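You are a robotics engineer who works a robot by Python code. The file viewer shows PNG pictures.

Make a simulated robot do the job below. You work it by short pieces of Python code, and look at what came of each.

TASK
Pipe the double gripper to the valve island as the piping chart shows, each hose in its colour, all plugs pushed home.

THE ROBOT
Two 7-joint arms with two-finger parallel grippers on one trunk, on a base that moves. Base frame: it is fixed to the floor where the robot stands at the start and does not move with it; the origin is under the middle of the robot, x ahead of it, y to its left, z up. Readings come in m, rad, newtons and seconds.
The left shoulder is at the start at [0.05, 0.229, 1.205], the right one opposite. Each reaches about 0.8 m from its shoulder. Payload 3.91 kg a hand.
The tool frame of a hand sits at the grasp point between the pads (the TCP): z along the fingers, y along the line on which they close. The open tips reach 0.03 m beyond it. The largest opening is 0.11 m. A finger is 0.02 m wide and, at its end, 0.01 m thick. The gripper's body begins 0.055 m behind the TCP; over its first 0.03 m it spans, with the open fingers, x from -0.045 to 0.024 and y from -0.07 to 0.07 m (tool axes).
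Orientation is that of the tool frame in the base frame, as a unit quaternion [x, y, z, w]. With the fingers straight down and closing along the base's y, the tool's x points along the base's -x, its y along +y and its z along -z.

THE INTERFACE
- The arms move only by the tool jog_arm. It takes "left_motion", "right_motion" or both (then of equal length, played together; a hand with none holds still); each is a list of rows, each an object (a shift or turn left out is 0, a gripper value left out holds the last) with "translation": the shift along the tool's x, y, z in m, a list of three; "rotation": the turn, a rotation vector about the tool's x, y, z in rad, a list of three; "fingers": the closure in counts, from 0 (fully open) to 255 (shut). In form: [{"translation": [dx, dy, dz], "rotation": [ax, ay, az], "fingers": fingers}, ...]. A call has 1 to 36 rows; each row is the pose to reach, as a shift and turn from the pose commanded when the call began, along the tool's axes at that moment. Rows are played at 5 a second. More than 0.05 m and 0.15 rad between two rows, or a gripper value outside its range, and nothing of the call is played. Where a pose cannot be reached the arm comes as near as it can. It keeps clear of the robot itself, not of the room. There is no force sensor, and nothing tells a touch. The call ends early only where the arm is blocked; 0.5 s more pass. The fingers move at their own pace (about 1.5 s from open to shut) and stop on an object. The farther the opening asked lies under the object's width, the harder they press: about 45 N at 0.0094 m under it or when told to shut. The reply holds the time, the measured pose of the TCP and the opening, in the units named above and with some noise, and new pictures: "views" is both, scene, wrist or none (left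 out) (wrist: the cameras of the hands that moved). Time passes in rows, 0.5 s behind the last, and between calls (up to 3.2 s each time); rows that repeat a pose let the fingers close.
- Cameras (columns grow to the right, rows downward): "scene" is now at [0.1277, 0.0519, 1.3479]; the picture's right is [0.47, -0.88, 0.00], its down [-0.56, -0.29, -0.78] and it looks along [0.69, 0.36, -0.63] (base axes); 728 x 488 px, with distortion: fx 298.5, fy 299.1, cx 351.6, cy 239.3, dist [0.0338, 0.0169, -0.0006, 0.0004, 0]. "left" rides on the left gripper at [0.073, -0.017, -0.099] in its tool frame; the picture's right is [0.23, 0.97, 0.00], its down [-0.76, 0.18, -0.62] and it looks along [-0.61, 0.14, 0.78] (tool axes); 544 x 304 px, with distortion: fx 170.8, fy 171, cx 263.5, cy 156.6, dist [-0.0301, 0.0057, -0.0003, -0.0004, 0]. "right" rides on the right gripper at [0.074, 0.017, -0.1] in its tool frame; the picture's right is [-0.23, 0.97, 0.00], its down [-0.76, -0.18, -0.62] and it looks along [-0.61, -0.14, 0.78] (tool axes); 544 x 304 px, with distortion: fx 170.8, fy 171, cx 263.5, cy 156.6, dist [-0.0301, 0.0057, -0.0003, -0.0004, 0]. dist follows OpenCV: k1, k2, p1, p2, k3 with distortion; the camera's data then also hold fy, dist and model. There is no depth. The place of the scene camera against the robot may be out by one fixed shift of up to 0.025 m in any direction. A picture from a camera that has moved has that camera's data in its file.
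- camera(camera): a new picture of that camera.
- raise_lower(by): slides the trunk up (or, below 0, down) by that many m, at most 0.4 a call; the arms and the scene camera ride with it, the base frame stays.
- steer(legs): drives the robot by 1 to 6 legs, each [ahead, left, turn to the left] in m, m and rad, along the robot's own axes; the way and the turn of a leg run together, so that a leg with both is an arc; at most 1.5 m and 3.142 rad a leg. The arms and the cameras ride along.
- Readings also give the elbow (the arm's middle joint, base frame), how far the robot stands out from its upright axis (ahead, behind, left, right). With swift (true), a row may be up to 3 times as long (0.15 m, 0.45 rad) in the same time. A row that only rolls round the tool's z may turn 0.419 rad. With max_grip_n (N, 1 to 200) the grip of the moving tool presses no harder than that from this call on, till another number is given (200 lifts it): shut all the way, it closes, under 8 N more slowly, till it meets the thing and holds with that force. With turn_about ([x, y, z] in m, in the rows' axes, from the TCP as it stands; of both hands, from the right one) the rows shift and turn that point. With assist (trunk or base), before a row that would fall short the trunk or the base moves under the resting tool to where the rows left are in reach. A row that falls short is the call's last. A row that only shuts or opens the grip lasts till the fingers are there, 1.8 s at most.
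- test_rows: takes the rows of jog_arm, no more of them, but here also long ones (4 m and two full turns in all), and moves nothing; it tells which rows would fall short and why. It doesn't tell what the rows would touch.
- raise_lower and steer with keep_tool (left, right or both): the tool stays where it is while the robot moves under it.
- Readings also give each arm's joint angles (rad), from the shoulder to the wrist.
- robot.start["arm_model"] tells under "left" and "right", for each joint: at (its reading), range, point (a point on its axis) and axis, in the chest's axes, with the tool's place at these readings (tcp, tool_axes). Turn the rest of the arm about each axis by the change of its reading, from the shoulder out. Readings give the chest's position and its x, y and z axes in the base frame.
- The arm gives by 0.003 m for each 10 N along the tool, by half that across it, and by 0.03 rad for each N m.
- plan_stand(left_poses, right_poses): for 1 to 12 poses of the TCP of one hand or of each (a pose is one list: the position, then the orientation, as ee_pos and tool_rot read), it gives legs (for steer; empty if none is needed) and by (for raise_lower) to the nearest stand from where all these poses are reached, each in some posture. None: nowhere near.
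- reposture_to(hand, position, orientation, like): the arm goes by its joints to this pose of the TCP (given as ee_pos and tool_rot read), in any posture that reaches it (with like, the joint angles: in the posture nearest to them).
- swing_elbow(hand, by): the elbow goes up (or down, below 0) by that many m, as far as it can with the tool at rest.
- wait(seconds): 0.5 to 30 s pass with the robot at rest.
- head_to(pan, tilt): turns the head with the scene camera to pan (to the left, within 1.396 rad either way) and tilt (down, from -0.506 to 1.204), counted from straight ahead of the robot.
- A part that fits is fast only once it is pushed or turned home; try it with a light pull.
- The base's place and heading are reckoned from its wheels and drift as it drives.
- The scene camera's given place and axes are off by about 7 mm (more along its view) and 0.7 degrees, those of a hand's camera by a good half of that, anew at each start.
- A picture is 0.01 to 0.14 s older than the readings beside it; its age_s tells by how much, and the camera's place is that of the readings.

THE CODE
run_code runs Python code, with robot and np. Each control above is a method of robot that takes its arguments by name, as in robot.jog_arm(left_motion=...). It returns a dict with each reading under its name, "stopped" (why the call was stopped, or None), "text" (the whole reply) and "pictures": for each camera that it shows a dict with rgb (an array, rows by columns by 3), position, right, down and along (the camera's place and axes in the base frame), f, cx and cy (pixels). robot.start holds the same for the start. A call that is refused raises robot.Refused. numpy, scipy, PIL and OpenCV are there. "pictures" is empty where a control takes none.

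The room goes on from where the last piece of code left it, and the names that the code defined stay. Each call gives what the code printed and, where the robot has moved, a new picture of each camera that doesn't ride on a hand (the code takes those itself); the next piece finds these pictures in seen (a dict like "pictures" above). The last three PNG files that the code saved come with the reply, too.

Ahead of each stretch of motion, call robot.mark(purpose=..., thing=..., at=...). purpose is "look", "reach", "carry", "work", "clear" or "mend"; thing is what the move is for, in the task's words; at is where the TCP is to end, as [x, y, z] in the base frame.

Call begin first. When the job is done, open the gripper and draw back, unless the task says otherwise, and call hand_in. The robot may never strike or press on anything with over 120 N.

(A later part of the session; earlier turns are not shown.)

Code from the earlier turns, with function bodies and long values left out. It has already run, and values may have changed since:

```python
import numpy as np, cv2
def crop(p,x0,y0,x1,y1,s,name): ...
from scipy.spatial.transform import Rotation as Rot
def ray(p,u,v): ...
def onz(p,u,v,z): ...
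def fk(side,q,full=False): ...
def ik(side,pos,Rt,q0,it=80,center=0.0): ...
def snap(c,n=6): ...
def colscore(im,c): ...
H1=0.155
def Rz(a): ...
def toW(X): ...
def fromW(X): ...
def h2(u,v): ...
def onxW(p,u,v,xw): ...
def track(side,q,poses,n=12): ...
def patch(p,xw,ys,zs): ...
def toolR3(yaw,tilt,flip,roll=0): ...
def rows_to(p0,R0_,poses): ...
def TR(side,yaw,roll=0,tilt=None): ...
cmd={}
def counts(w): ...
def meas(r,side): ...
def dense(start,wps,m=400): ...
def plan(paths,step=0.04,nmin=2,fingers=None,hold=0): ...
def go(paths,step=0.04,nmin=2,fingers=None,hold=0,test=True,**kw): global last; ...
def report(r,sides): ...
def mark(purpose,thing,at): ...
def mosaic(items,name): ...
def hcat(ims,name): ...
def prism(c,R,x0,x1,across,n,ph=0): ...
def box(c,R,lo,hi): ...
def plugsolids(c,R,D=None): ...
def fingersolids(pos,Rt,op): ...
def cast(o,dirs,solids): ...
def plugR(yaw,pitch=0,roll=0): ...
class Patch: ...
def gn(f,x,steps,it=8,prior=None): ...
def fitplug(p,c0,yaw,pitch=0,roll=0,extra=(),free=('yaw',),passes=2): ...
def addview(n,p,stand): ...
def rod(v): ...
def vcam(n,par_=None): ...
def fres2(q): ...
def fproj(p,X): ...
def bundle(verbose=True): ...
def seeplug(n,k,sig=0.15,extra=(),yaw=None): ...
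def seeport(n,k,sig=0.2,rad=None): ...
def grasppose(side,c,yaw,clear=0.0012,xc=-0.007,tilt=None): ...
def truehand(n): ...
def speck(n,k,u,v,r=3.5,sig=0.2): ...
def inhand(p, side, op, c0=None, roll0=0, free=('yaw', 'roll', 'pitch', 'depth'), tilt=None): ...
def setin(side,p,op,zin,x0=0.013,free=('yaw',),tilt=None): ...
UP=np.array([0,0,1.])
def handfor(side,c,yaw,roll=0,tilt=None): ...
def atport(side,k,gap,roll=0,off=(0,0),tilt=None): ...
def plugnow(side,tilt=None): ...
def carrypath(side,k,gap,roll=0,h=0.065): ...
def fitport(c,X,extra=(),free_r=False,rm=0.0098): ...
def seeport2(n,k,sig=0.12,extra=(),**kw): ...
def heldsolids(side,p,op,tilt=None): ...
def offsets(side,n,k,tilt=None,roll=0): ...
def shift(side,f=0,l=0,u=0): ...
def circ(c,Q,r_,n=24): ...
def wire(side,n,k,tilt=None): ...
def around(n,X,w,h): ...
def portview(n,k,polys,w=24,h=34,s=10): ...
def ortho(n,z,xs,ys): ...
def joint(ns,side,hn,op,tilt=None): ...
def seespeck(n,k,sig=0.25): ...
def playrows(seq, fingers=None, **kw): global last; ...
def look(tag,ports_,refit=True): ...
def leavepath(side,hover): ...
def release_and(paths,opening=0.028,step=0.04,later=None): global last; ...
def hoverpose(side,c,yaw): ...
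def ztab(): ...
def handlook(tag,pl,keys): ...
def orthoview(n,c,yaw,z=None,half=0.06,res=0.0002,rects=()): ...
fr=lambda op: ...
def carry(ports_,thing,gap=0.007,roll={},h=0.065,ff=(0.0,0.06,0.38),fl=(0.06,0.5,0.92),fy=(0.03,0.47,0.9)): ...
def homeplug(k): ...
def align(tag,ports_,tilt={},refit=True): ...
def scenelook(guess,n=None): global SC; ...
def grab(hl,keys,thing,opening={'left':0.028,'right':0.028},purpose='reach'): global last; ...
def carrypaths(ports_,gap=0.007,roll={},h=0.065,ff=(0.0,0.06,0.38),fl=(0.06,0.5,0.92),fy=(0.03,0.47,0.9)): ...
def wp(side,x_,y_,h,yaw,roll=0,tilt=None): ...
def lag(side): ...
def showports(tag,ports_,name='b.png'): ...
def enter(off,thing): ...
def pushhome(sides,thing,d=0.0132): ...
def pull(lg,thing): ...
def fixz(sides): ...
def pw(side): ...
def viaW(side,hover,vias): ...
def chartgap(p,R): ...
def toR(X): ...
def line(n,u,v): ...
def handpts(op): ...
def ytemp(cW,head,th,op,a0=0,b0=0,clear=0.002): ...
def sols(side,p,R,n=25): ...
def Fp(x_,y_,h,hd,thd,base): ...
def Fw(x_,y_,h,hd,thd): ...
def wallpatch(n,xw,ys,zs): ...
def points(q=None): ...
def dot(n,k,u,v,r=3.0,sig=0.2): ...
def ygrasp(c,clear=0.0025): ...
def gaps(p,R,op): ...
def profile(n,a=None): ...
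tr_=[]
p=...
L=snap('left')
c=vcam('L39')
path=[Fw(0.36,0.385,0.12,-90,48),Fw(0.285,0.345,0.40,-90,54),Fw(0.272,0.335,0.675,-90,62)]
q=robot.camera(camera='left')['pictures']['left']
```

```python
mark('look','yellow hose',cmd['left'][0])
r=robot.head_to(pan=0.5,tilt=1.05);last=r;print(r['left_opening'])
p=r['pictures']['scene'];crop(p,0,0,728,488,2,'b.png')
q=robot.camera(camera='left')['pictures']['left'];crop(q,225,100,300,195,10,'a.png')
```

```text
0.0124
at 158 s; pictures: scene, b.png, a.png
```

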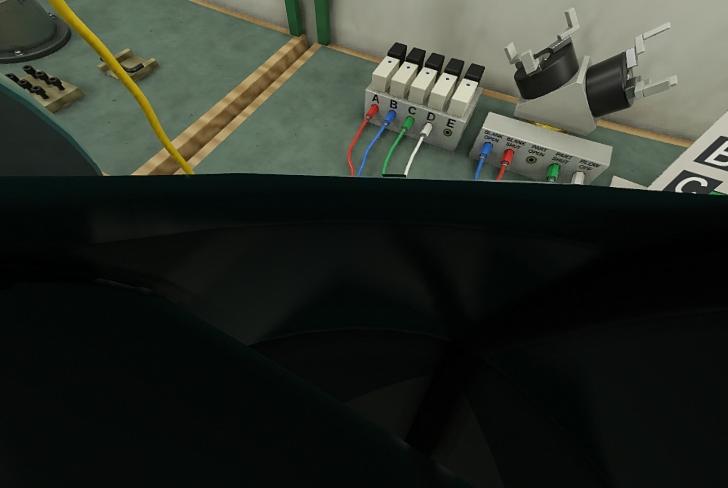

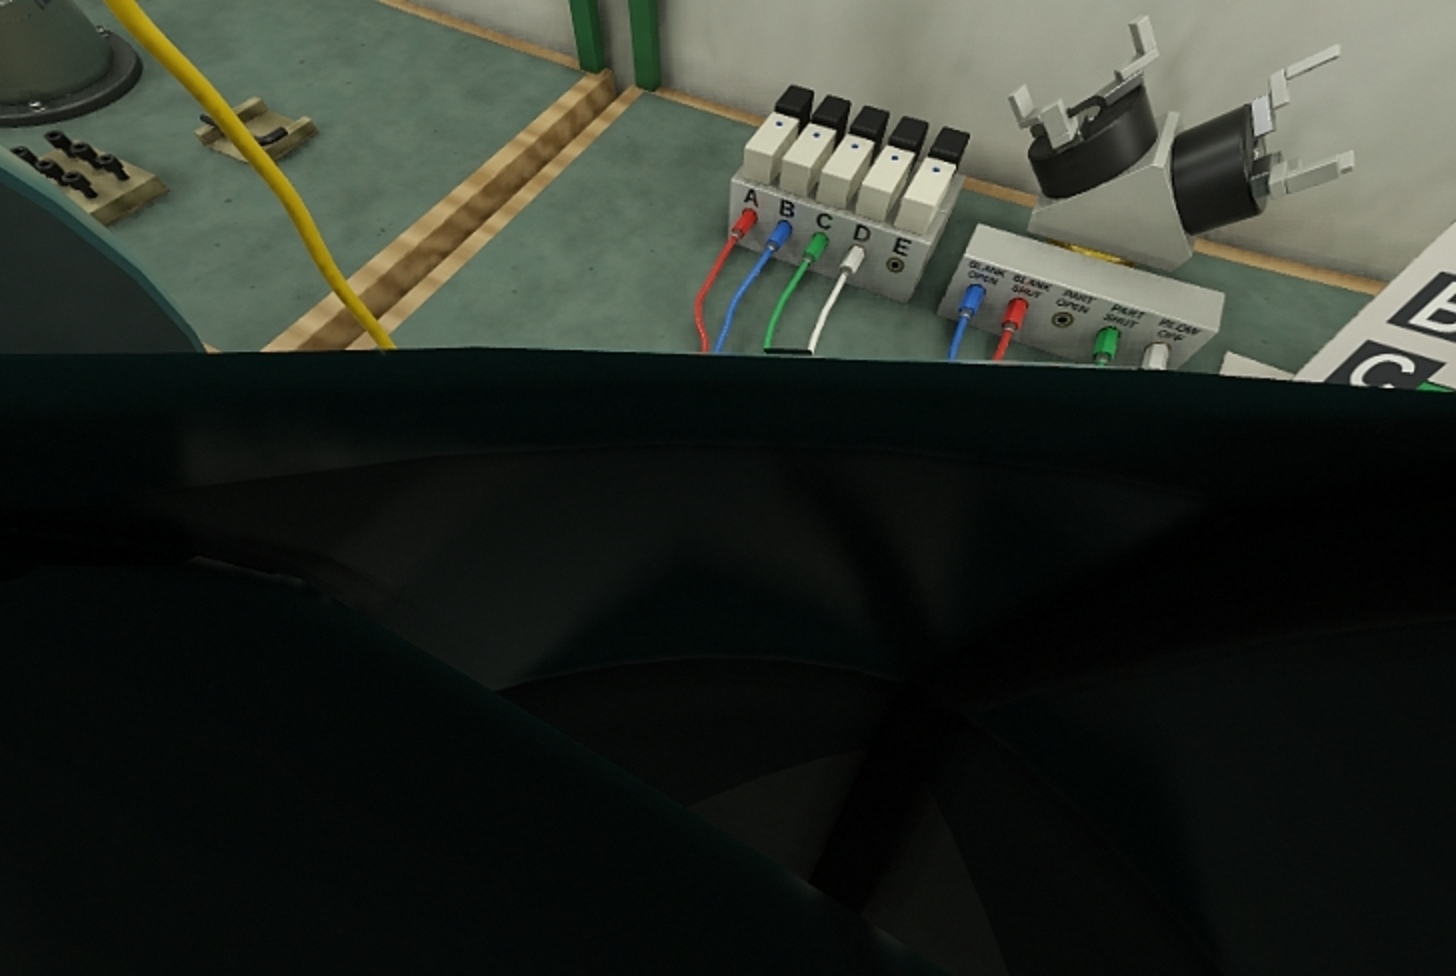

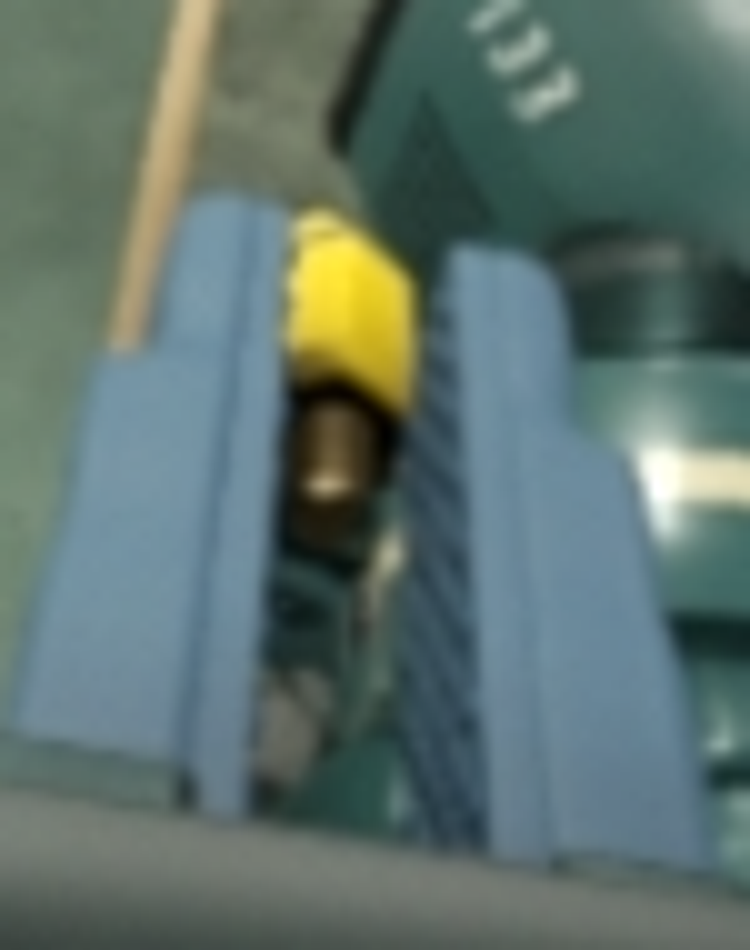

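```python
mark('look','yellow hose',cmd['left'][0])
r=robot.head_to(pan=0.5,tilt=0.72);last=r
for i in range(2):
    p=robot.camera(camera='scene')['pictures']['scene'];crop(p,0,200,400,488,3,'a%d.png'%i)
```

```text
at 160 s; pictures: scene, a0.png, a1.png
```

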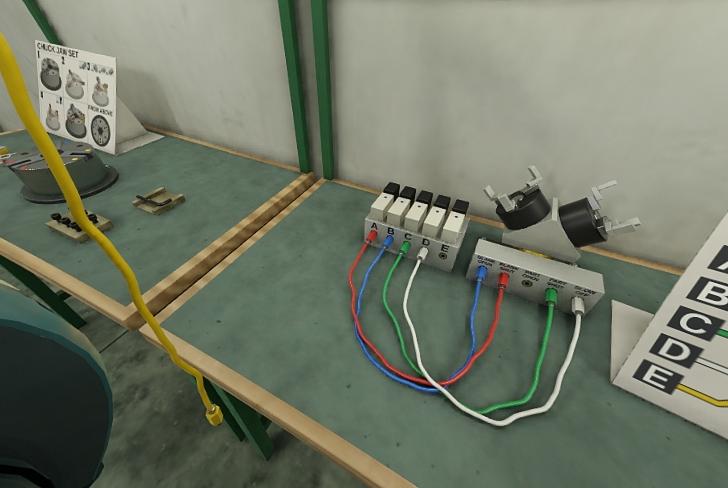

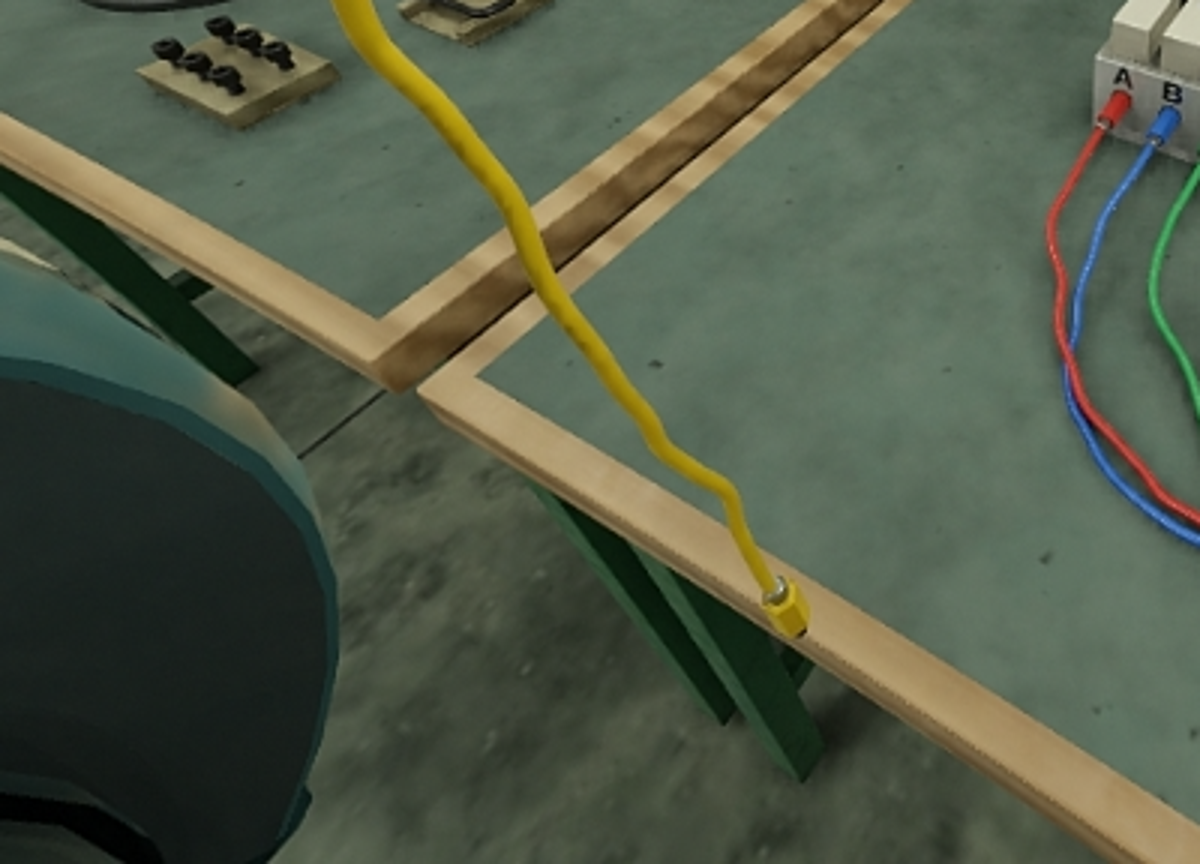

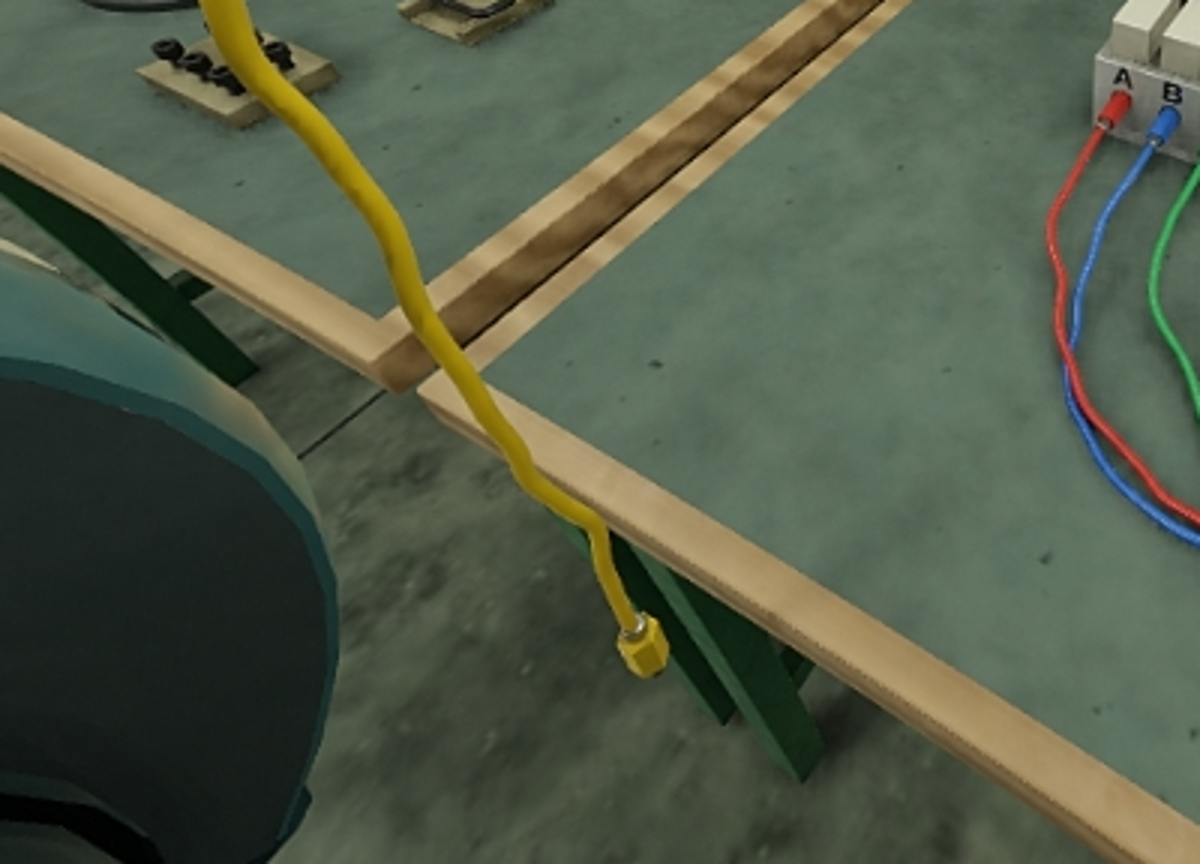

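```python
carryp=[Fw(0.34,0.24,0.705,-80,70),Fw(0.37,0.0,0.705,-72,72),Fw(0.445,-0.27,0.69,-70,72)]
layp=[Fw(0.455,-0.25,0.63,-75,70),Fw(0.475,-0.08,0.575,-82,66),Fw(0.49,0.08,0.475,-88,60),Fw(0.50,0.24,0.32,-90,56),Fw(0.50,0.35,0.14,-90,54),Fw(0.50,0.385,0.03,-90,54)]
print(robot.test_rows(left_motion=rows_to(*cmd['left'],carryp+layp))['text'])
rows,_=plan({'left':carryp},0.03);print(len(rows['left_motion']),robot.test_rows(**rows)['text'])
B4=np.array([0.076,0,1.251]);qn=np.array(last['left_joint angles'])
def toB(w):return toW(w[0])-B4,Rz(-H1)@w[1]
for w in carryp+layp[:1]:
    q_,e=ik('left',*toB(w),[2.58,0.19,-1.46,1.27,-0.69,0.96,0.08]);print(np.round(q_,2),round(e,4))
q_,e=ik('left',*toB(carryp[0]),[2.6,0.9,-1.5,1.2,-0.7,1.6,-0.2])
for f in np.linspace(0,1,7):
    p_,R_=fk('left',qn+f*(q_-qn));print('   ',p_+B4,R_[:,2])
```

```text
left hand would fall short: row 3, 4, 5, 9 (row 3: joint 2 at its end (1 is at the shoulder); short by 0.222 m and 0.017 rad; another posture of the arm reaches the last pose; with assist the robot looks for a place from which the rows are in reach)
25 left hand would fall short: row 16, 17, 18, 19, 20, 21, 22, 23, 24, 25 (row 16: joint 2 at its end (1 is at the shoulder); short by 0.012 m and 0.0 rad; another posture of the arm reaches the last pose; with assist the robot looks for a place from which the rows are in reach)
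[ 2.51  1.09 -1.23  1.36 -0.41  1.62 -0.24] 0.0
[ 2.6   0.72 -1.4   1.63 -0.66  0.97  0.1 ] 0.0
[ 2.56 -0.09 -1.53  0.99 -0.78  0.74  0.12] 0.0
[ 2.44  0.04 -1.54  1.23 -0.79  0.65  0.05] 0.0
    [0.2713 0.3577 1.5746] [-0.0067 -0.8842 -0.467 ]
    [0.2523 0.4212 1.5537] [ 0.1697 -0.9417 -0.2905]
    [0.262  0.4599 1.5261] [ 0.2168 -0.9691 -0.118 ]
    [0.2956 0.4591 1.5148] [ 0.1705 -0.9851 -0.0221]
    [0.3308 0.4167 1.5316] [ 0.0965 -0.9945 -0.0399]
    [0.3455 0.3447 1.567 ] [ 0.0713 -0.9837 -0.1651]
    [0.3355 0.2659 1.6008] [ 0.1601 -0.926  -0.342 ]
at 160 s; pictures: scene
```

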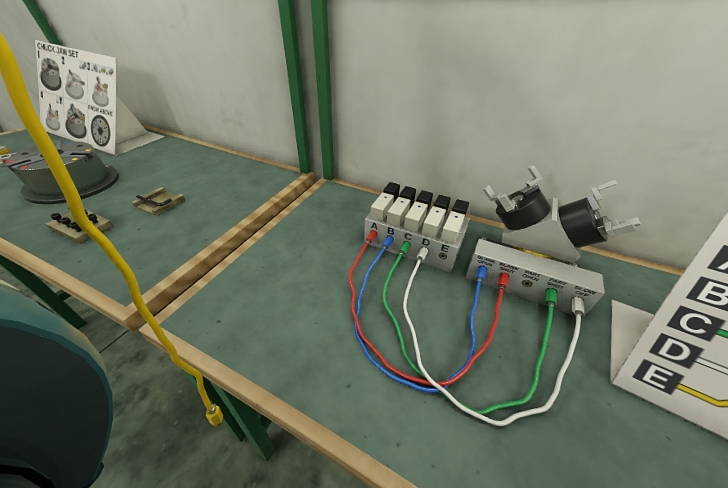

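```python
def tip2(p,R):
    z=R[:,2];el=np.arcsin(-z[2]);k=(np.pi/2-el)/(np.pi/2);hz=np.r_[z[:2],0]/np.linalg.norm(z[:2])
    c=p+z*0.028;return c+hz*0.075*k-UP*(0.685-0.055*k*k)
print('now',tip2(*[a+b for a,b in zip(fk('left',qn),(B4,0))]))
for pre in (None,Fw(0.33,0.32,0.76,-80,74)):
    qs=qn if pre is None else track('left',qn,[('pre',*toB(pre))])
    for tgt,seed in((Fw(0.36,0.24,0.76,-78,74),[2.6,0.9,-1.5,1.0,-0.7,1.5,-0.2]),(Fw(0.37,0.02,0.73,-72,72),[2.6,0.7,-1.4,1.5,-0.66,0.97,0.1]),(Fw(0.37,0.02,0.73,-72,72),[2.0,0.8,-0.6,1.5,-0.3,1.3,0.1])):
        q_,e=ik('left',*toB(tgt),seed);o=[]
        for f in np.linspace(0,1,9):
            p_,R_=fk('left',qs+f*(q_-qs));t_=tip2(p_+B4,R_);o.append((round(float(t_[0]),2),round(float(t_[1]),2),round(float(t_[2]-0.88),3)))
        print(np.round(q_,2),round(e,4),o)
```

```text
now [0.2707 0.2811 0.9028]
[ 2.61  0.95 -1.34  1.11 -0.41  1.63 -0.28] 0.0 [(0.27, 0.28, 0.023), (0.27, 0.33, 0.023), (0.28, 0.37, 0.016), (0.3, 0.39, 0.011), (0.33, 0.38, 0.015), (0.36, 0.35, 0.034), (0.38, 0.3, 0.063), (0.38, 0.24, 0.093), (0.37, 0.18, 0.118)]
[ 2.61  0.71 -1.38  1.52 -0.63  1.07  0.06] 0.0 [(0.27, 0.28, 0.023), (0.29, 0.33, 0.022), (0.31, 0.35, 0.017), (0.36, 0.35, 0.019), (0.4, 0.31, 0.035), (0.42, 0.24, 0.063), (0.42, 0.14, 0.088), (0.4, 0.04, 0.096), (0.39, -0.04, 0.086)]
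[ 2.37  0.63 -0.99  1.52 -0.92  1.22  0.23] 0.0 [(0.27, 0.28, 0.023), (0.29, 0.33, 0.015), (0.32, 0.36, 0.003), (0.36, 0.36, -0.002), (0.41, 0.32, 0.008), (0.44, 0.25, 0.034), (0.44, 0.16, 0.065), (0.42, 0.06, 0.086), (0.39, -0.04, 0.086)]
left pre [-0.09  2.21  1.01  0.88  0.03  1.86 -0.55] err 0.0000 margin 0.02 elbow [0.08 0.47 1.4 ]
[ 2.61  0.95 -1.34  1.11 -0.41  1.63 -0.28] 0.0 [(0.34, 0.26, 0.118), (0.31, 0.34, 0.116), (0.3, 0.41, 0.094), (0.32, 0.45, 0.065), (0.35, 0.44, 0.049), (0.38, 0.4, 0.055), (0.4, 0.33, 0.077), (0.39, 0.25, 0.103), (0.37, 0.18, 0.118)]
[ 2.61  0.71 -1.38  1.52 -0.63  1.07  0.06] 0.0 [(0.34, 0.26, 0.118), (0.33, 0.34, 0.115), (0.35, 0.4, 0.093), (0.38, 0.42, 0.071), (0.43, 0.38, 0.068), (0.46, 0.3, 0.088), (0.45, 0.18, 0.112), (0.42, 0.06, 0.114), (0.39, -0.04, 0.086)]
[ 2.37  0.63 -0.99  1.52 -0.92  1.22  0.23] 0.0 [(0.34, 0.26, 0.118), (0.34, 0.34, 0.107), (0.35, 0.41, 0.079), (0.39, 0.42, 0.049), (0.44, 0.39, 0.039), (0.47, 0.31, 0.055), (0.47, 0.2, 0.084), (0.44, 0.08, 0.101), (0.39, -0.04, 0.086)]
at 160 s; pictures: none, as the robot has not moved
```

```python
pre=Fw(0.33,0.32,0.76,-80,74)
mark('mend','yellow hose',pre[0]);r=go({'left':[pre]},step=0.018,nmin=7)
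w=Fw(0.37,0.02,0.73,-72,72)
mark('mend','yellow hose',w[0])
r=robot.reposture_to(hand='left',position=w[0].tolist(),orientation=Rot.from_matrix(w[1]).as_quat().tolist(),like=[2.61,0.71,-1.38,1.52,-0.63,1.07,0.06]);last=r;cmd['left']=w;report(r,['left'])
mark('look','yellow hose',w[0]);r=robot.head_to(pan=-0.1,tilt=0.72)
w=Fw(0.445,-0.265,0.70,-70,72)
mark('mend','yellow hose',w[0]);RAMP=6.5
r=go({'left':[Fw(0.385,-0.13,0.715,-71,72),w]},step=0.026);RAMP=None
def watch(n=14,box=(250,488,430,728)):
    o_=[]
    for i in range(n):
        p=robot.camera(camera='scene')['pictures']['scene'];p['cam']='scene';addview('Sw',p,4)
        m=(colscore(p['rgb'],'y')>55).astype(np.uint8)&(p['rgb'][...,2]<60);mm=np.zeros_like(m);mm[box[0]:box[1],box[2]:box[3]]=m[box[0]:box[1],box[2]:box[3]]
        yy,xx=np.nonzero(cv2.morphologyEx(mm,cv2.MORPH_OPEN,np.ones((9,9),np.uint8)))
        if len(xx):
            k=yy>yy.max()-22;o,d_=ray(vcam('Sw'),xx[k].mean(),yy[k].mean());o_.append(toW(o+d_*(0.96-o[2])/d_[2])[:2])
    print(np.round(o_,3).T);return p
p=watch();q=robot.camera(camera='left')['pictures']['left'];crop(q,0,0,544,304,2,'a.png')
```

```text
t 162.0 stopped None chest z 1.2514
  left pos [0.333  0.8272 1.6534] err mm [-0.2 -0.4 -0.6] rot err [-0.    -0.001 -0.002] open 0.0124 q [-0.03  2.23  0.86  0.88  0.12  1.86 -0.6 ]
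Traceback (most recent call last):
  File "code82", line 6, in <module>
    r=robot.reposture_to(hand='left',position=w[0].tolist(),orientation=Rot.from_matrix(w[1]).as_quat().tolist(),like=[2.61,0.71,-1.38,1.52,-0.63,1.07,0.06]);last=r;cmd['left']=w;report(r,['left'])
Refused: it found no way there; nothing moved
at 162 s; pictures: scene
```

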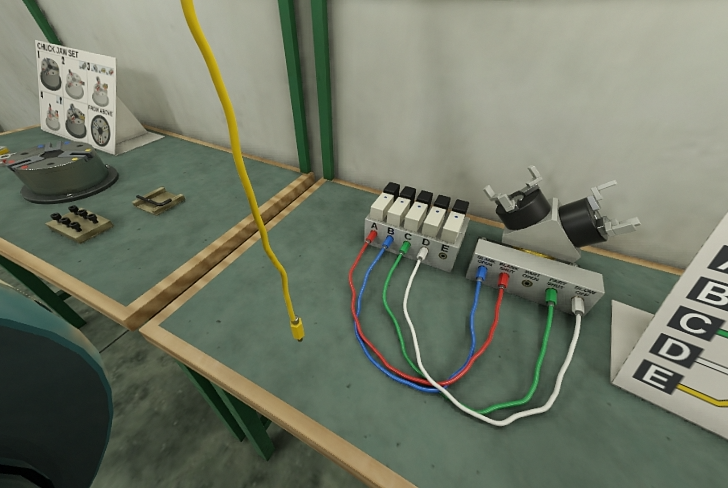

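```python
qs=np.array(last['left_joint angles']);p0_=fk('left',qs)[0]+B4;cands=[]
for x_ in(0.34,0.38):
  for y_ in(0.05,0.15,0.25,0.35):
    for h in(0.67,0.70):
      for hd,thd in((-72,72),(-60,75)):
        tgt=Fw(x_,y_,h,hd,thd)
        for seed in([2.6,0.9,-1.5,1.3,-0.6,1.4,-0.1],[2.7,1.0,-2.0,1.3,-0.2,1.4,-0.3],[2.1,1.0,-0.6,1.4,-1.0,1.5,0.2]):
            q_,e=ik('left',*toB(tgt),seed)
            if e>1e-3:continue
            pr=[fk('left',qs+f*(q_-qs)) for f in np.linspace(0,1,13)];ps=np.array([a[0]+B4 for a in pr]);tp=np.array([tip2(a[0]+B4,a[1]) for a in pr])
            d_=ps[-1]-ps[0];t_=np.clip((ps-ps[0])@d_/(d_@d_),0,1);dev=np.linalg.norm(ps-ps[0]-t_[:,None]*d_,axis=1).max()
            dip=min(ps[0,2],ps[-1,2])-ps[:,2].min();cands.append((x_,y_,h,hd,thd,round(dev,3),round(dip,3),round(tp[:,2].min()-.88,3),np.round(q_,2)))
ok=[c for c in cands if c[5]<0.18 and c[6]<0.042]
for c in sorted(ok,key=lambda c:-c[7])[:14]:print(*c)
print(len(ok),len(cands))
```

```text
0.34 0.05 0.7 -60 75 0.17 0.04 0.059 [ 2.82  0.9  -1.5   1.82 -0.77  0.96  0.35]
0.34 0.05 0.7 -60 75 0.17 0.034 0.059 [ 2.95  0.9  -1.67  1.82 -0.66  0.9   0.27]
0.34 0.05 0.7 -72 72 0.177 0.033 0.056 [ 2.95  0.87 -1.79  1.71 -0.31  0.96 -0.12]
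0.34 0.05 0.67 -60 75 0.16 0.013 0.029 [ 2.8   0.96 -1.51  1.94 -0.8   0.9   0.39]
0.34 0.05 0.67 -60 75 0.16 0.008 0.029 [ 2.95  0.95 -1.69  1.94 -0.69  0.84  0.31]
0.34 0.15 0.67 -60 75 0.162 0.019 0.029 [ 2.75  1.19 -1.45  1.88 -0.68  1.13  0.17]
0.34 0.15 0.67 -60 75 0.167 0.017 0.029 [ 2.95  1.19 -1.69  1.88 -0.6   1.08  0.11]
0.38 0.05 0.67 -60 75 0.174 0.023 0.029 [ 2.73  0.93 -1.54  1.88 -0.81  0.87  0.3 ]
0.38 0.05 0.67 -60 75 0.172 0.013 0.029 [ 2.95  0.92 -1.82  1.88 -0.62  0.78  0.16]
0.38 0.15 0.67 -60 75 0.171 0.027 0.029 [ 2.68  1.15 -1.48  1.83 -0.7   1.09  0.09]
0.38 0.15 0.67 -60 75 0.178 0.023 0.029 [ 2.95  1.14 -1.82  1.83 -0.56  1.02 -0.02]
0.34 0.05 0.67 -72 72 0.163 0.014 0.026 [ 2.65  0.94 -1.43  1.84 -0.59  0.97  0.09]
0.34 0.05 0.67 -72 72 0.165 0.005 0.026 [ 2.95  0.93 -1.81  1.84 -0.33  0.89 -0.12]
0.34 0.15 0.67 -72 72 0.167 0.021 0.026 [ 2.62  1.14 -1.4   1.76 -0.5   1.21 -0.07]
21 96
at 162 s; pictures: none, as the robot has not moved
```

```python
done=False
for w,like in((Fw(0.35,0.05,0.695,-62,75),[2.8,0.92,-1.5,1.83,-0.77,0.95,0.35]),(Fw(0.38,0.05,0.675,-60,75),[2.73,0.93,-1.54,1.88,-0.81,0.87,0.3]),(Fw(0.37,0.15,0.67,-60,75),[2.7,1.15,-1.48,1.83,-0.7,1.09,0.1])):
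    mark('mend','yellow hose',w[0])
    try:r=robot.reposture_to(hand='left',position=w[0].tolist(),orientation=Rot.from_matrix(w[1]).as_quat().tolist(),like=like);done=True;break
    except robot.Refused as e:print('refused',e)
assert done
last=r;cmd['left']=w;report(r,['left'])
mark('look','yellow hose',w[0]);r=robot.head_to(pan=-0.1,tilt=0.72)
w=Fw(0.44,-0.26,0.695,-68,73)
mark('mend','yellow hose',w[0]);RAMP=6.5
r=go({'left':[Fw(0.375,-0.12,0.71,-65,74),w]},step=0.026);RAMP=None
def watch(n=14,box=(250,488,430,728)):
    o_=[]
    for i in range(n):
        p=robot.camera(camera='scene')['pictures']['scene'];p['cam']='scene';addview('Sw',p,4)
        m=((colscore(p['rgb'],'y')>55)&(p['rgb'][...,2]<60)).astype(np.uint8);mm=np.zeros_like(m);mm[box[0]:box[1],box[2]:box[3]]=m[box[0]:box[1],box[2]:box[3]]
        yy,xx=np.nonzero(cv2.morphologyEx(mm,cv2.MORPH_OPEN,np.ones((9,9),np.uint8)))
        if len(xx):
            k=yy>yy.max()-22;o,d_=ray(vcam('Sw'),xx[k].mean(),yy[k].mean());o_.append(toW(o+d_*(0.96-o[2])/d_[2])[:2])
    print(np.round(o_,3).T);return p
p=watch(24);q=robot.camera(camera='left')['pictures']['left'];crop(q,0,0,544,304,2,'a.png')
```

```text
refused it found no way there; nothing moved
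refused it found no way there; nothing moved
refused it found no way there; nothing moved
Traceback (most recent call last):
  File "code84", line 7, in <module>
    assert done
           ^^^^
AssertionError
at 162 s; pictures: scene
```

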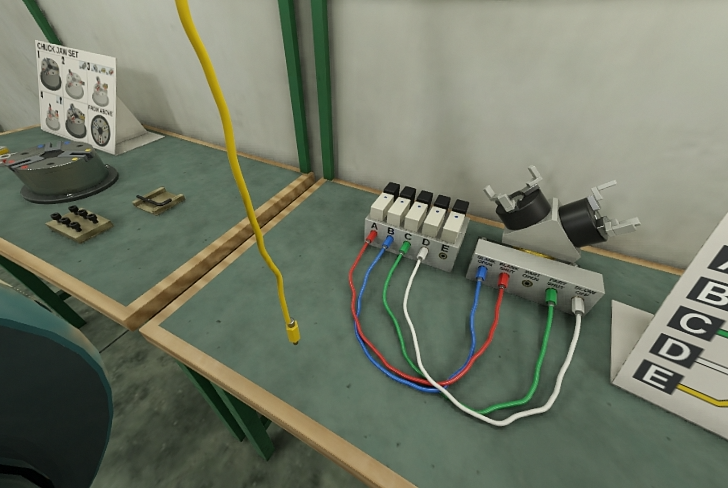

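```python
def pathinfo(qa,qb):
    pr=[fk('left',qa+f*(qb-qa)) for f in np.linspace(0,1,13)];ps=np.array([a[0]+B4 for a in pr]);tp=np.array([tip2(a[0]+B4,a[1]) for a in pr])
    d_=ps[-1]-ps[0];t_=np.clip((ps-ps[0])@d_/(d_@d_+1e-9),0,1);dev=np.linalg.norm(ps-ps[0]-t_[:,None]*d_,axis=1).max()
    ang=max(Rot.from_matrix(a[1]@pr[0][1].T).magnitude() for a in pr)
    return dict(dev=round(dev,3),dip=round(min(ps[0,2],ps[-1,2])-ps[:,2].min(),3),tip=round(tp[:,2].min()-.88,3),ang=round(ang,2),xy=np.round(tp[[0,4,8,12],:2],2).tolist())
for D in((0.36,0.37,0.68,-60,100),(0.40,0.33,0.68,-60,100),(0.40,0.30,0.67,-60,92),(0.38,0.36,0.67,-60,90)):
    w=Fw(*D)
    for seed in([1.6,1.5,-0.5,1.5,-0.5,1.2,0],[2.2,1.3,-1.0,1.5,-0.5,1.2,0],[0.8,1.5,0.3,1.5,-0.5,1.2,0],[0.3,1.5,0.8,1.5,-0.5,1.2,0]):
        q_,e=ik('left',*toB(w),seed);print(D,np.round(q_,2),round(e,4),pathinfo(qs,q_))
    print(robot.test_rows(left_motion=rows_to(*cmd['left'],[w,Fw(0.375,-0.12,0.71,-65,74),Fw(0.44,-0.26,0.695,-68,73)]))['text'])
```

```text
(0.36, 0.37, 0.68, -60, 100) [ 1.55  1.68 -0.5   1.63 -0.28  1.16 -0.5 ] 0.0 {'dev': np.float64(0.074), 'dip': np.float64(0.0), 'tip': np.float64(0.069), 'ang': 0.58, 'xy': [[0.34, 0.26], [0.34, 0.33], [0.37, 0.35], [0.4, 0.3]]}
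(0.36, 0.37, 0.68, -60, 100) [ 2.08  1.63 -0.97  1.63 -0.37  1.18 -0.43] 0.0 {'dev': np.float64(0.11), 'dip': np.float64(0.007), 'tip': np.float64(0.063), 'ang': 0.63, 'xy': [[0.34, 0.26], [0.33, 0.36], [0.36, 0.39], [0.4, 0.3]]}
(0.36, 0.37, 0.68, -60, 100) [ 0.91  1.41  0.39  1.63 -0.61  1.27 -0.24] 0.0001 {'dev': np.float64(0.05), 'dip': np.float64(0.001), 'tip': np.float64(0.062), 'ang': 0.57, 'xy': [[0.34, 0.26], [0.35, 0.32], [0.38, 0.34], [0.4, 0.3]]}
(0.36, 0.37, 0.68, -60, 100) [ 0.36  1.5   0.83  1.63 -0.48  1.21 -0.35] 0.0 {'dev': np.float64(0.017), 'dip': np.float64(0.0), 'tip': np.float64(0.069), 'ang': 0.57, 'xy': [[0.34, 0.26], [0.36, 0.29], [0.39, 0.3], [0.4, 0.3]]}
left hand would fall short: row 2, 3 (row 2: joint 2 at its end (1 is at the shoulder); short by 0.054 m and 0.052 rad; another posture of the arm reaches the last pose; with assist the robot looks for a place from which the rows are in reach)
(0.4, 0.33, 0.68, -60, 100) [ 1.54  1.54 -0.49  1.7  -0.43  1.04 -0.42] 0.0 {'dev': np.float64(0.102), 'dip': np.float64(0.002), 'tip': np.float64(0.065), 'ang': 0.6, 'xy': [[0.34, 0.26], [0.36, 0.34], [0.41, 0.35], [0.44, 0.26]]}
(0.4, 0.33, 0.68, -60, 100) [ 2.03  1.55 -1.    1.7  -0.41  1.03 -0.44] 0.0 {'dev': np.float64(0.136), 'dip': np.float64(0.009), 'tip': np.float64(0.062), 'ang': 0.65, 'xy': [[0.34, 0.26], [0.35, 0.36], [0.4, 0.38], [0.44, 0.26]]}
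(0.4, 0.33, 0.68, -60, 100) [ 0.84  1.66  0.11  1.7  -0.26  1.   -0.55] 0.0 {'dev': np.float64(0.043), 'dip': np.float64(0.0), 'tip': np.float64(0.069), 'ang': 0.57, 'xy': [[0.34, 0.26], [0.37, 0.29], [0.41, 0.3], [0.44, 0.26]]}
(0.4, 0.33, 0.68, -60, 100) [ 0.3   1.59  0.72  1.7  -0.37  1.02 -0.47] 0.0 {'dev': np.float64(0.021), 'dip': np.float64(0.0), 'tip': np.float64(0.069), 'ang': 0.57, 'xy': [[0.34, 0.26], [0.38, 0.28], [0.42, 0.28], [0.44, 0.26]]}
left hand would fall short: row 2, 3 (row 2: joint 2 at its end (1 is at the shoulder); short by 0.053 m and 0.07 rad; another posture of the arm reaches the last pose; with assist the robot looks for a place from which the rows are in reach)
(0.4, 0.3, 0.67, -60, 92) [ 1.65  1.42 -0.48  1.72 -0.65  1.16 -0.22] 0.0 {'dev': np.float64(0.126), 'dip': np.float64(0.01), 'tip': np.float64(0.039), 'ang': 0.56, 'xy': [[0.34, 0.26], [0.35, 0.35], [0.41, 0.35], [0.44, 0.23]]}
(0.4, 0.3, 0.67, -60, 92) [ 2.1   1.48 -1.    1.72 -0.55  1.12 -0.3 ] 0.0 {'dev': np.float64(0.15), 'dip': np.float64(0.013), 'tip': np.float64(0.041), 'ang': 0.61, 'xy': [[0.34, 0.26], [0.35, 0.37], [0.4, 0.37], [0.44, 0.23]]}
(0.4, 0.3, 0.67, -60, 92) [ 0.67  1.85  0.17  1.72 -0.12  1.01 -0.64] 0.0 {'dev': np.float64(0.019), 'dip': np.float64(0.0), 'tip': np.float64(0.049), 'ang': 0.47, 'xy': [[0.34, 0.26], [0.37, 0.26], [0.41, 0.26], [0.44, 0.23]]}
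(0.4, 0.3, 0.67, -60, 92) [ 0.28  1.68  0.72  1.72 -0.38  1.06 -0.43] 0.0 {'dev': np.float64(0.02), 'dip': np.float64(0.0), 'tip': np.float64(0.049), 'ang': 0.47, 'xy': [[0.34, 0.26], [0.38, 0.26], [0.42, 0.26], [0.44, 0.23]]}
left hand would fall short: row 2, 3 (row 2: joint 2 at its end (1 is at the shoulder); short by 0.055 m and 0.035 rad; another posture of the arm reaches the last pose; with assist the robot looks for a place from which the rows are in reach)
(0.38, 0.36, 0.67, -60, 90) [ 1.68  1.45 -0.44  1.54 -0.61  1.39 -0.29] 0.0 {'dev': np.float64(0.113), 'dip': np.float64(0.011), 'tip': np.float64(0.038), 'ang': 0.52, 'xy': [[0.34, 0.26], [0.33, 0.36], [0.37, 0.38], [0.42, 0.29]]}
(0.38, 0.36, 0.67, -60, 90) [ 2.14  1.5  -0.98  1.54 -0.53  1.35 -0.35] 0.0 {'dev': np.float64(0.137), 'dip': np.float64(0.018), 'tip': np.float64(0.036), 'ang': 0.58, 'xy': [[0.34, 0.26], [0.32, 0.38], [0.37, 0.4], [0.42, 0.29]]}
(0.38, 0.36, 0.67, -60, 90) [ 0.75  1.78  0.17  1.54 -0.22  1.26 -0.58] 0.0 {'dev': np.float64(0.029), 'dip': np.float64(0.0), 'tip': np.float64(0.046), 'ang': 0.45, 'xy': [[0.34, 0.26], [0.36, 0.29], [0.39, 0.31], [0.42, 0.29]]}
(0.38, 0.36, 0.67, -60, 90) [ 0.31  1.65  0.76  1.54 -0.41  1.31 -0.43] 0.0 {'dev': np.float64(0.015), 'dip': np.float64(0.0), 'tip': np.float64(0.046), 'ang': 0.45, 'xy': [[0.34, 0.26], [0.37, 0.28], [0.39, 0.3], [0.42, 0.29]]}
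left hand would fall short: row 2, 3 (row 2: joint 2 at its end (1 is at the shoulder); short by 0.055 m and 0.035 rad; another posture of the arm reaches the last pose; with assist the robot looks for a place from which the rows are in reach)
at 165 s; pictures: scene
```

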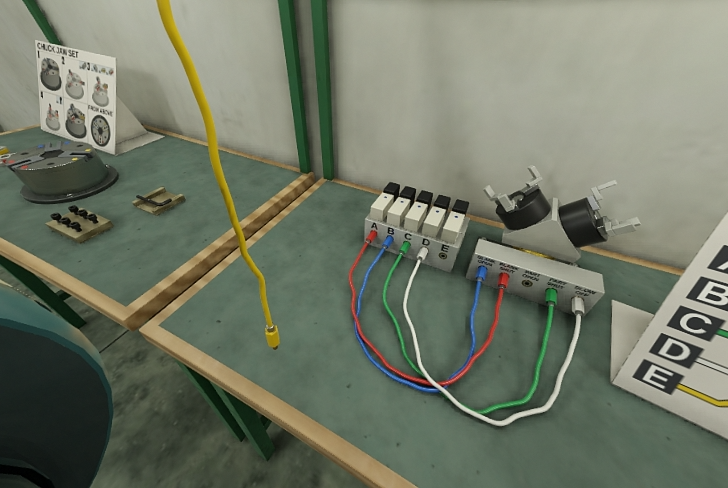

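```python
import inspect
qs=np.array(last['left_joint angles'])
c=robot.camera(camera='scene')
from PIL import Image
Image.fromarray(c['pictures']['scene']['rgb']).resize((1456,976)).save('a.png')
cands=[(Fw(0.36,0.37,0.68,-60,100),[0.91,1.41,0.39,1.63,-0.61,1.27,-0.24]),
(Fw(0.36,0.37,0.68,-60,100),[1.55,1.68,-0.5,1.63,-0.6,1.2,-0.24]),
(Fw(0.40,0.30,0.67,-60,92),[1.65,1.42,-0.48,1.72,-0.65,1.16,-0.22]),
(Fw(0.40,0.30,0.67,-60,92),[2.1,1.48,-1.0,1.72,-0.55,1.12,-0.3])]
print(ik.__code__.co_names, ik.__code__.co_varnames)
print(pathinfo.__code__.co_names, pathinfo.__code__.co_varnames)
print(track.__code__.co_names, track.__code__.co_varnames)
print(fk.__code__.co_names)
for P,lk in cands:
    print(P[0], pathinfo(qs,np.array(lk)))
am=robot.start['arm_model']['left']
print(am)
```

```text
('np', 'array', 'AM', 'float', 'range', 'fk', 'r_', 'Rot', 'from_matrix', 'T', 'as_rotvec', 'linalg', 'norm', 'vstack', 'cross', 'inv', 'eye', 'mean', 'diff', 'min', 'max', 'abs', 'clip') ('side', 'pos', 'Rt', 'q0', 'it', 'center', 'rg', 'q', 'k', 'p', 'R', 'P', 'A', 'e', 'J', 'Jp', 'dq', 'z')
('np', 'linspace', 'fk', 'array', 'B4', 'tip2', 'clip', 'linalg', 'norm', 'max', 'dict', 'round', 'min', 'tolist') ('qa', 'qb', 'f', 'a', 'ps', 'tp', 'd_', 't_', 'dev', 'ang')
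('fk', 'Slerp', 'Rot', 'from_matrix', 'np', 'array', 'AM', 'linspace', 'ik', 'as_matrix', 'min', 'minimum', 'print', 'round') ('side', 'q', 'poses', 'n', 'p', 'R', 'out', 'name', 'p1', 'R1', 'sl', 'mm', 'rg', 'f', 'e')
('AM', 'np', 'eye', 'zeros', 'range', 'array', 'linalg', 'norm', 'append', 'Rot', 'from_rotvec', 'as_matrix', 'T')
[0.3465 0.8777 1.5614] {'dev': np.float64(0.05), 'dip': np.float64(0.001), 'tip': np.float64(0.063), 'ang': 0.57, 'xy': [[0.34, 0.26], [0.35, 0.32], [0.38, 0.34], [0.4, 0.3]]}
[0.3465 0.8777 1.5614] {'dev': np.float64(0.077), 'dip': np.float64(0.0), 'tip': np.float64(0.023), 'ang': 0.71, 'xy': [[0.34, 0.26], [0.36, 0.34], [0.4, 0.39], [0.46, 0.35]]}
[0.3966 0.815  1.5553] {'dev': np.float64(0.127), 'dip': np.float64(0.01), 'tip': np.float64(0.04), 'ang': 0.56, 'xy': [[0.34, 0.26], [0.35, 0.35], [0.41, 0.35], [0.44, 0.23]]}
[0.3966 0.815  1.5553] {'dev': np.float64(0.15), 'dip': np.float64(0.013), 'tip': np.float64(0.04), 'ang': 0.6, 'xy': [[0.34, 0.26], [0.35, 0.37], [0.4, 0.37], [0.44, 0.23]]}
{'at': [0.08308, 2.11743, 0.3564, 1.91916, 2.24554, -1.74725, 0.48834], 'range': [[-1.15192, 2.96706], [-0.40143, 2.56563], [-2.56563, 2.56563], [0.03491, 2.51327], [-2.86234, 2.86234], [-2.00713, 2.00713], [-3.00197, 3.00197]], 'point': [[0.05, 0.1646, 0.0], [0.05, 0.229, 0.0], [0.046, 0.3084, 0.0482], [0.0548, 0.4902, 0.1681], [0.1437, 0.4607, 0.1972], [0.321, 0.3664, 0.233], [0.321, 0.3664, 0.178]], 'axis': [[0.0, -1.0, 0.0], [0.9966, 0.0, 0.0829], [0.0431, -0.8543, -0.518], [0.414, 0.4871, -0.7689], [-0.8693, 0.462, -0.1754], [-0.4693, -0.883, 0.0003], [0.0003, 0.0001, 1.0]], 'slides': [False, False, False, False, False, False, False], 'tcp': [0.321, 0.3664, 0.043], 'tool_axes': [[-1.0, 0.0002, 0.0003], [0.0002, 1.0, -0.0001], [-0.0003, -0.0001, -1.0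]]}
at 166 s; pictures: a.png
```

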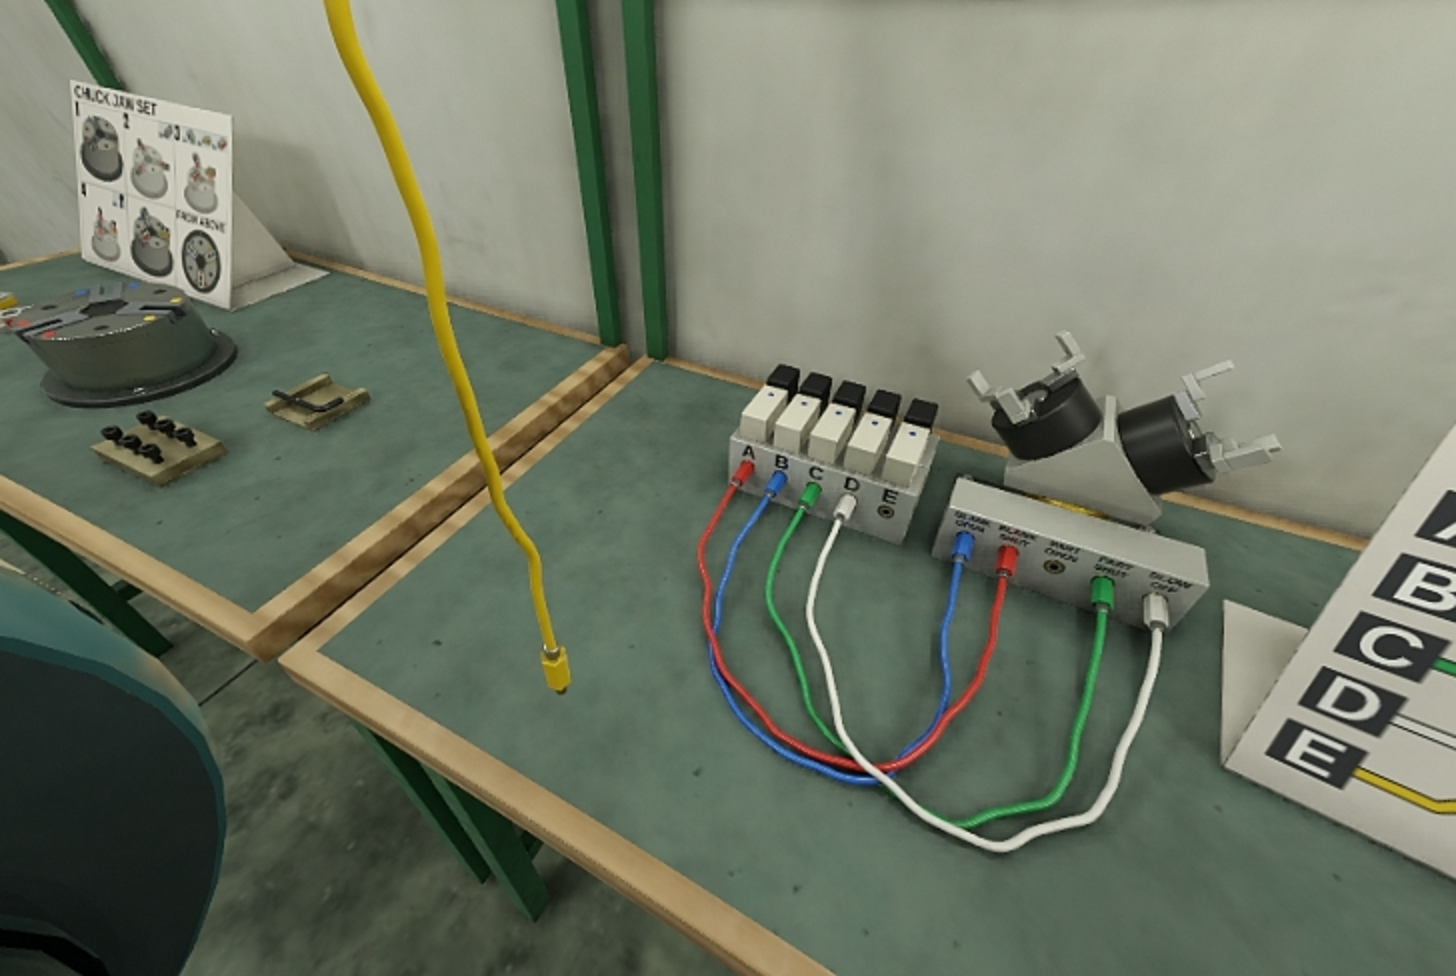

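```python
print(B4, toB(np.array([0.1,0.2,1.0])) if True else '')
def ikW(side,P,q0):
    p,R=P
    # to chest frame using current chest readings
    cp=np.array(last['chest position']); A=np.array(last['chest axes'])
    pc=A@(p-cp); Rc=A@R
    return ik(side,pc,Rc,np.array(q0,float))
r=ikW('left',cands[2][0],cands[2][1]); print(r)
print(fk('left',qs), np.array(last['chest axes'])@(np.array(last['left_ee_pos'])-np.array(last['chest position'])))
```

```text
Traceback (most recent call last):
  File "code88", line 2, in <module>
    print(B4, toB(np.array([0.1,0.2,1.0])) if True else '')
              ~~~^^^^^^^^^^^^^^^^^^^^^^^^^
  File "code80", line 7, in toB
    def toB(w):return toW(w[0])-B4,Rz(-H1)@w[1]
                                   ~~~~~~~^~~~~
ValueError: matmul: Input operand 1 does not have enough dimensions (has 0, gufunc core with signature (n?,k),(k,m?)->(n?,m?) requires 1)
at 166 s; pictures: none, as the robot has not moved
```

```python
print(fk('left',qs)[0], toB(cmd['left'])[0])
for (x_,y_,h,hd,td) in [(0.40,0.30,0.70,-60,92),(0.40,0.28,0.70,-60,90),(0.38,0.25,0.70,-60,90),(0.38,0.20,0.70,-60,88),(0.38,0.33,0.70,-60,95)]:
    P=Fw(x_,y_,h,hd,td)
    for lk in ([1.65,1.42,-0.48,1.72,-0.65,1.16,-0.22],[2.1,1.48,-1.0,1.72,-0.55,1.12,-0.3],[1.2,1.3,0.1,1.63,-0.61,1.27,-0.24]):
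        r=ik('left',*toB(P),np.array(lk))
        q=r[0]
        print((x_,y_,h,hd,td),np.round(q,2),np.round(r[1],4),pathinfo(qs,q))
```

```text
[0.2495 0.345  0.4027] [0.2494 0.3465 0.403 ]
(0.4, 0.3, 0.7, -60, 92) [ 1.79  1.28 -0.48  1.62 -0.78  1.27 -0.11] 0.0001 {'dev': np.float64(0.157), 'dip': np.float64(0.036), 'tip': np.float64(0.045), 'ang': 0.58, 'xy': [[0.34, 0.26], [0.35, 0.37], [0.41, 0.37], [0.44, 0.23]]}
(0.4, 0.3, 0.7, -60, 92) [ 2.16  1.38 -0.97  1.62 -0.62  1.18 -0.23] 0.0 {'dev': np.float64(0.169), 'dip': np.float64(0.035), 'tip': np.float64(0.052), 'ang': 0.62, 'xy': [[0.34, 0.26], [0.34, 0.38], [0.41, 0.38], [0.44, 0.23]]}
(0.4, 0.3, 0.7, -60, 92) [ 1.71  1.23 -0.35  1.62 -0.85  1.31 -0.07] 0.0 {'dev': np.float64(0.158), 'dip': np.float64(0.04), 'tip': np.float64(0.039), 'ang': 0.57, 'xy': [[0.34, 0.26], [0.35, 0.37], [0.41, 0.37], [0.44, 0.23]]}
(0.4, 0.28, 0.7, -60, 90) [ 1.82  1.23 -0.49  1.64 -0.84  1.28 -0.05] 0.0 {'dev': np.float64(0.163), 'dip': np.float64(0.042), 'tip': np.float64(0.038), 'ang': 0.58, 'xy': [[0.34, 0.26], [0.35, 0.37], [0.41, 0.37], [0.44, 0.21]]}
(0.4, 0.28, 0.7, -60, 90) [ 2.18  1.34 -0.97  1.64 -0.67  1.18 -0.17] 0.0 {'dev': np.float64(0.17), 'dip': np.float64(0.038), 'tip': np.float64(0.048), 'ang': 0.62, 'xy': [[0.34, 0.26], [0.34, 0.38], [0.41, 0.37], [0.44, 0.21]]}
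(0.4, 0.28, 0.7, -60, 90) [ 1.77  1.19 -0.39  1.64 -0.89  1.32 -0.02] 0.0 {'dev': np.float64(0.164), 'dip': np.float64(0.045), 'tip': np.float64(0.034), 'ang': 0.57, 'xy': [[0.34, 0.26], [0.35, 0.37], [0.41, 0.37], [0.44, 0.21]]}
(0.38, 0.25, 0.7, -60, 90) [ 1.86  1.23 -0.5   1.75 -0.86  1.22  0.06] 0.0 {'dev': np.float64(0.15), 'dip': np.float64(0.039), 'tip': np.float64(0.04), 'ang': 0.58, 'xy': [[0.34, 0.26], [0.35, 0.37], [0.41, 0.35], [0.42, 0.18]]}
(0.38, 0.25, 0.7, -60, 90) [ 2.21  1.34 -0.96  1.75 -0.7   1.12 -0.06] 0.0 {'dev': np.float64(0.156), 'dip': np.float64(0.033), 'tip': np.float64(0.051), 'ang': 0.62, 'xy': [[0.34, 0.26], [0.34, 0.37], [0.41, 0.35], [0.42, 0.18]]}
(0.38, 0.25, 0.7, -60, 90) [ 1.8   1.19 -0.4   1.75 -0.91  1.26  0.09] 0.0 {'dev': np.float64(0.152), 'dip': np.float64(0.042), 'tip': np.float64(0.035), 'ang': 0.57, 'xy': [[0.34, 0.26], [0.35, 0.37], [0.41, 0.35], [0.42, 0.18]]}
(0.38, 0.2, 0.7, -60, 88) [ 1.95  1.14 -0.57  1.82 -0.97  1.18  0.2 ] 0.0 {'dev': np.float64(0.155), 'dip': np.float64(0.046), 'tip': np.float64(0.031), 'ang': 0.61, 'xy': [[0.34, 0.26], [0.36, 0.37], [0.43, 0.33], [0.42, 0.14]]}
(0.38, 0.2, 0.7, -60, 88) [ 2.25  1.25 -0.98  1.82 -0.8   1.06  0.08] 0.0 {'dev': np.float64(0.155), 'dip': np.float64(0.037), 'tip': np.float64(0.046), 'ang': 0.64, 'xy': [[0.34, 0.26], [0.35, 0.38], [0.42, 0.33], [0.42, 0.14]]}
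(0.38, 0.2, 0.7, -60, 88) [ 1.9   1.1  -0.49  1.82 -1.01  1.22  0.22] 0.0001 {'dev': np.float64(0.157), 'dip': np.float64(0.05), 'tip': np.float64(0.026), 'ang': 0.61, 'xy': [[0.34, 0.26], [0.36, 0.37], [0.43, 0.33], [0.42, 0.14]]}
(0.38, 0.33, 0.7, -60, 95) [ 1.73  1.39 -0.45  1.6  -0.66  1.25 -0.19] 0.0001 {'dev': np.float64(0.131), 'dip': np.float64(0.024), 'tip': np.float64(0.059), 'ang': 0.58, 'xy': [[0.34, 0.26], [0.34, 0.36], [0.39, 0.37], [0.42, 0.26]]}
(0.38, 0.33, 0.7, -60, 95) [ 2.15  1.46 -0.96  1.6  -0.54  1.2  -0.27] 0.0 {'dev': np.float64(0.152), 'dip': np.float64(0.027), 'tip': np.float64(0.06), 'ang': 0.62, 'xy': [[0.34, 0.26], [0.33, 0.38], [0.38, 0.39], [0.42, 0.26]]}
(0.38, 0.33, 0.7, -60, 95) [ 1.61  1.31 -0.25  1.6  -0.76  1.31 -0.12] 0.0 {'dev': np.float64(0.129), 'dip': np.float64(0.027), 'tip': np.float64(0.053), 'ang': 0.56, 'xy': [[0.34, 0.26], [0.34, 0.36], [0.39, 0.37], [0.42, 0.26]]}
at 166 s; pictures: none, as the robot has not moved
```

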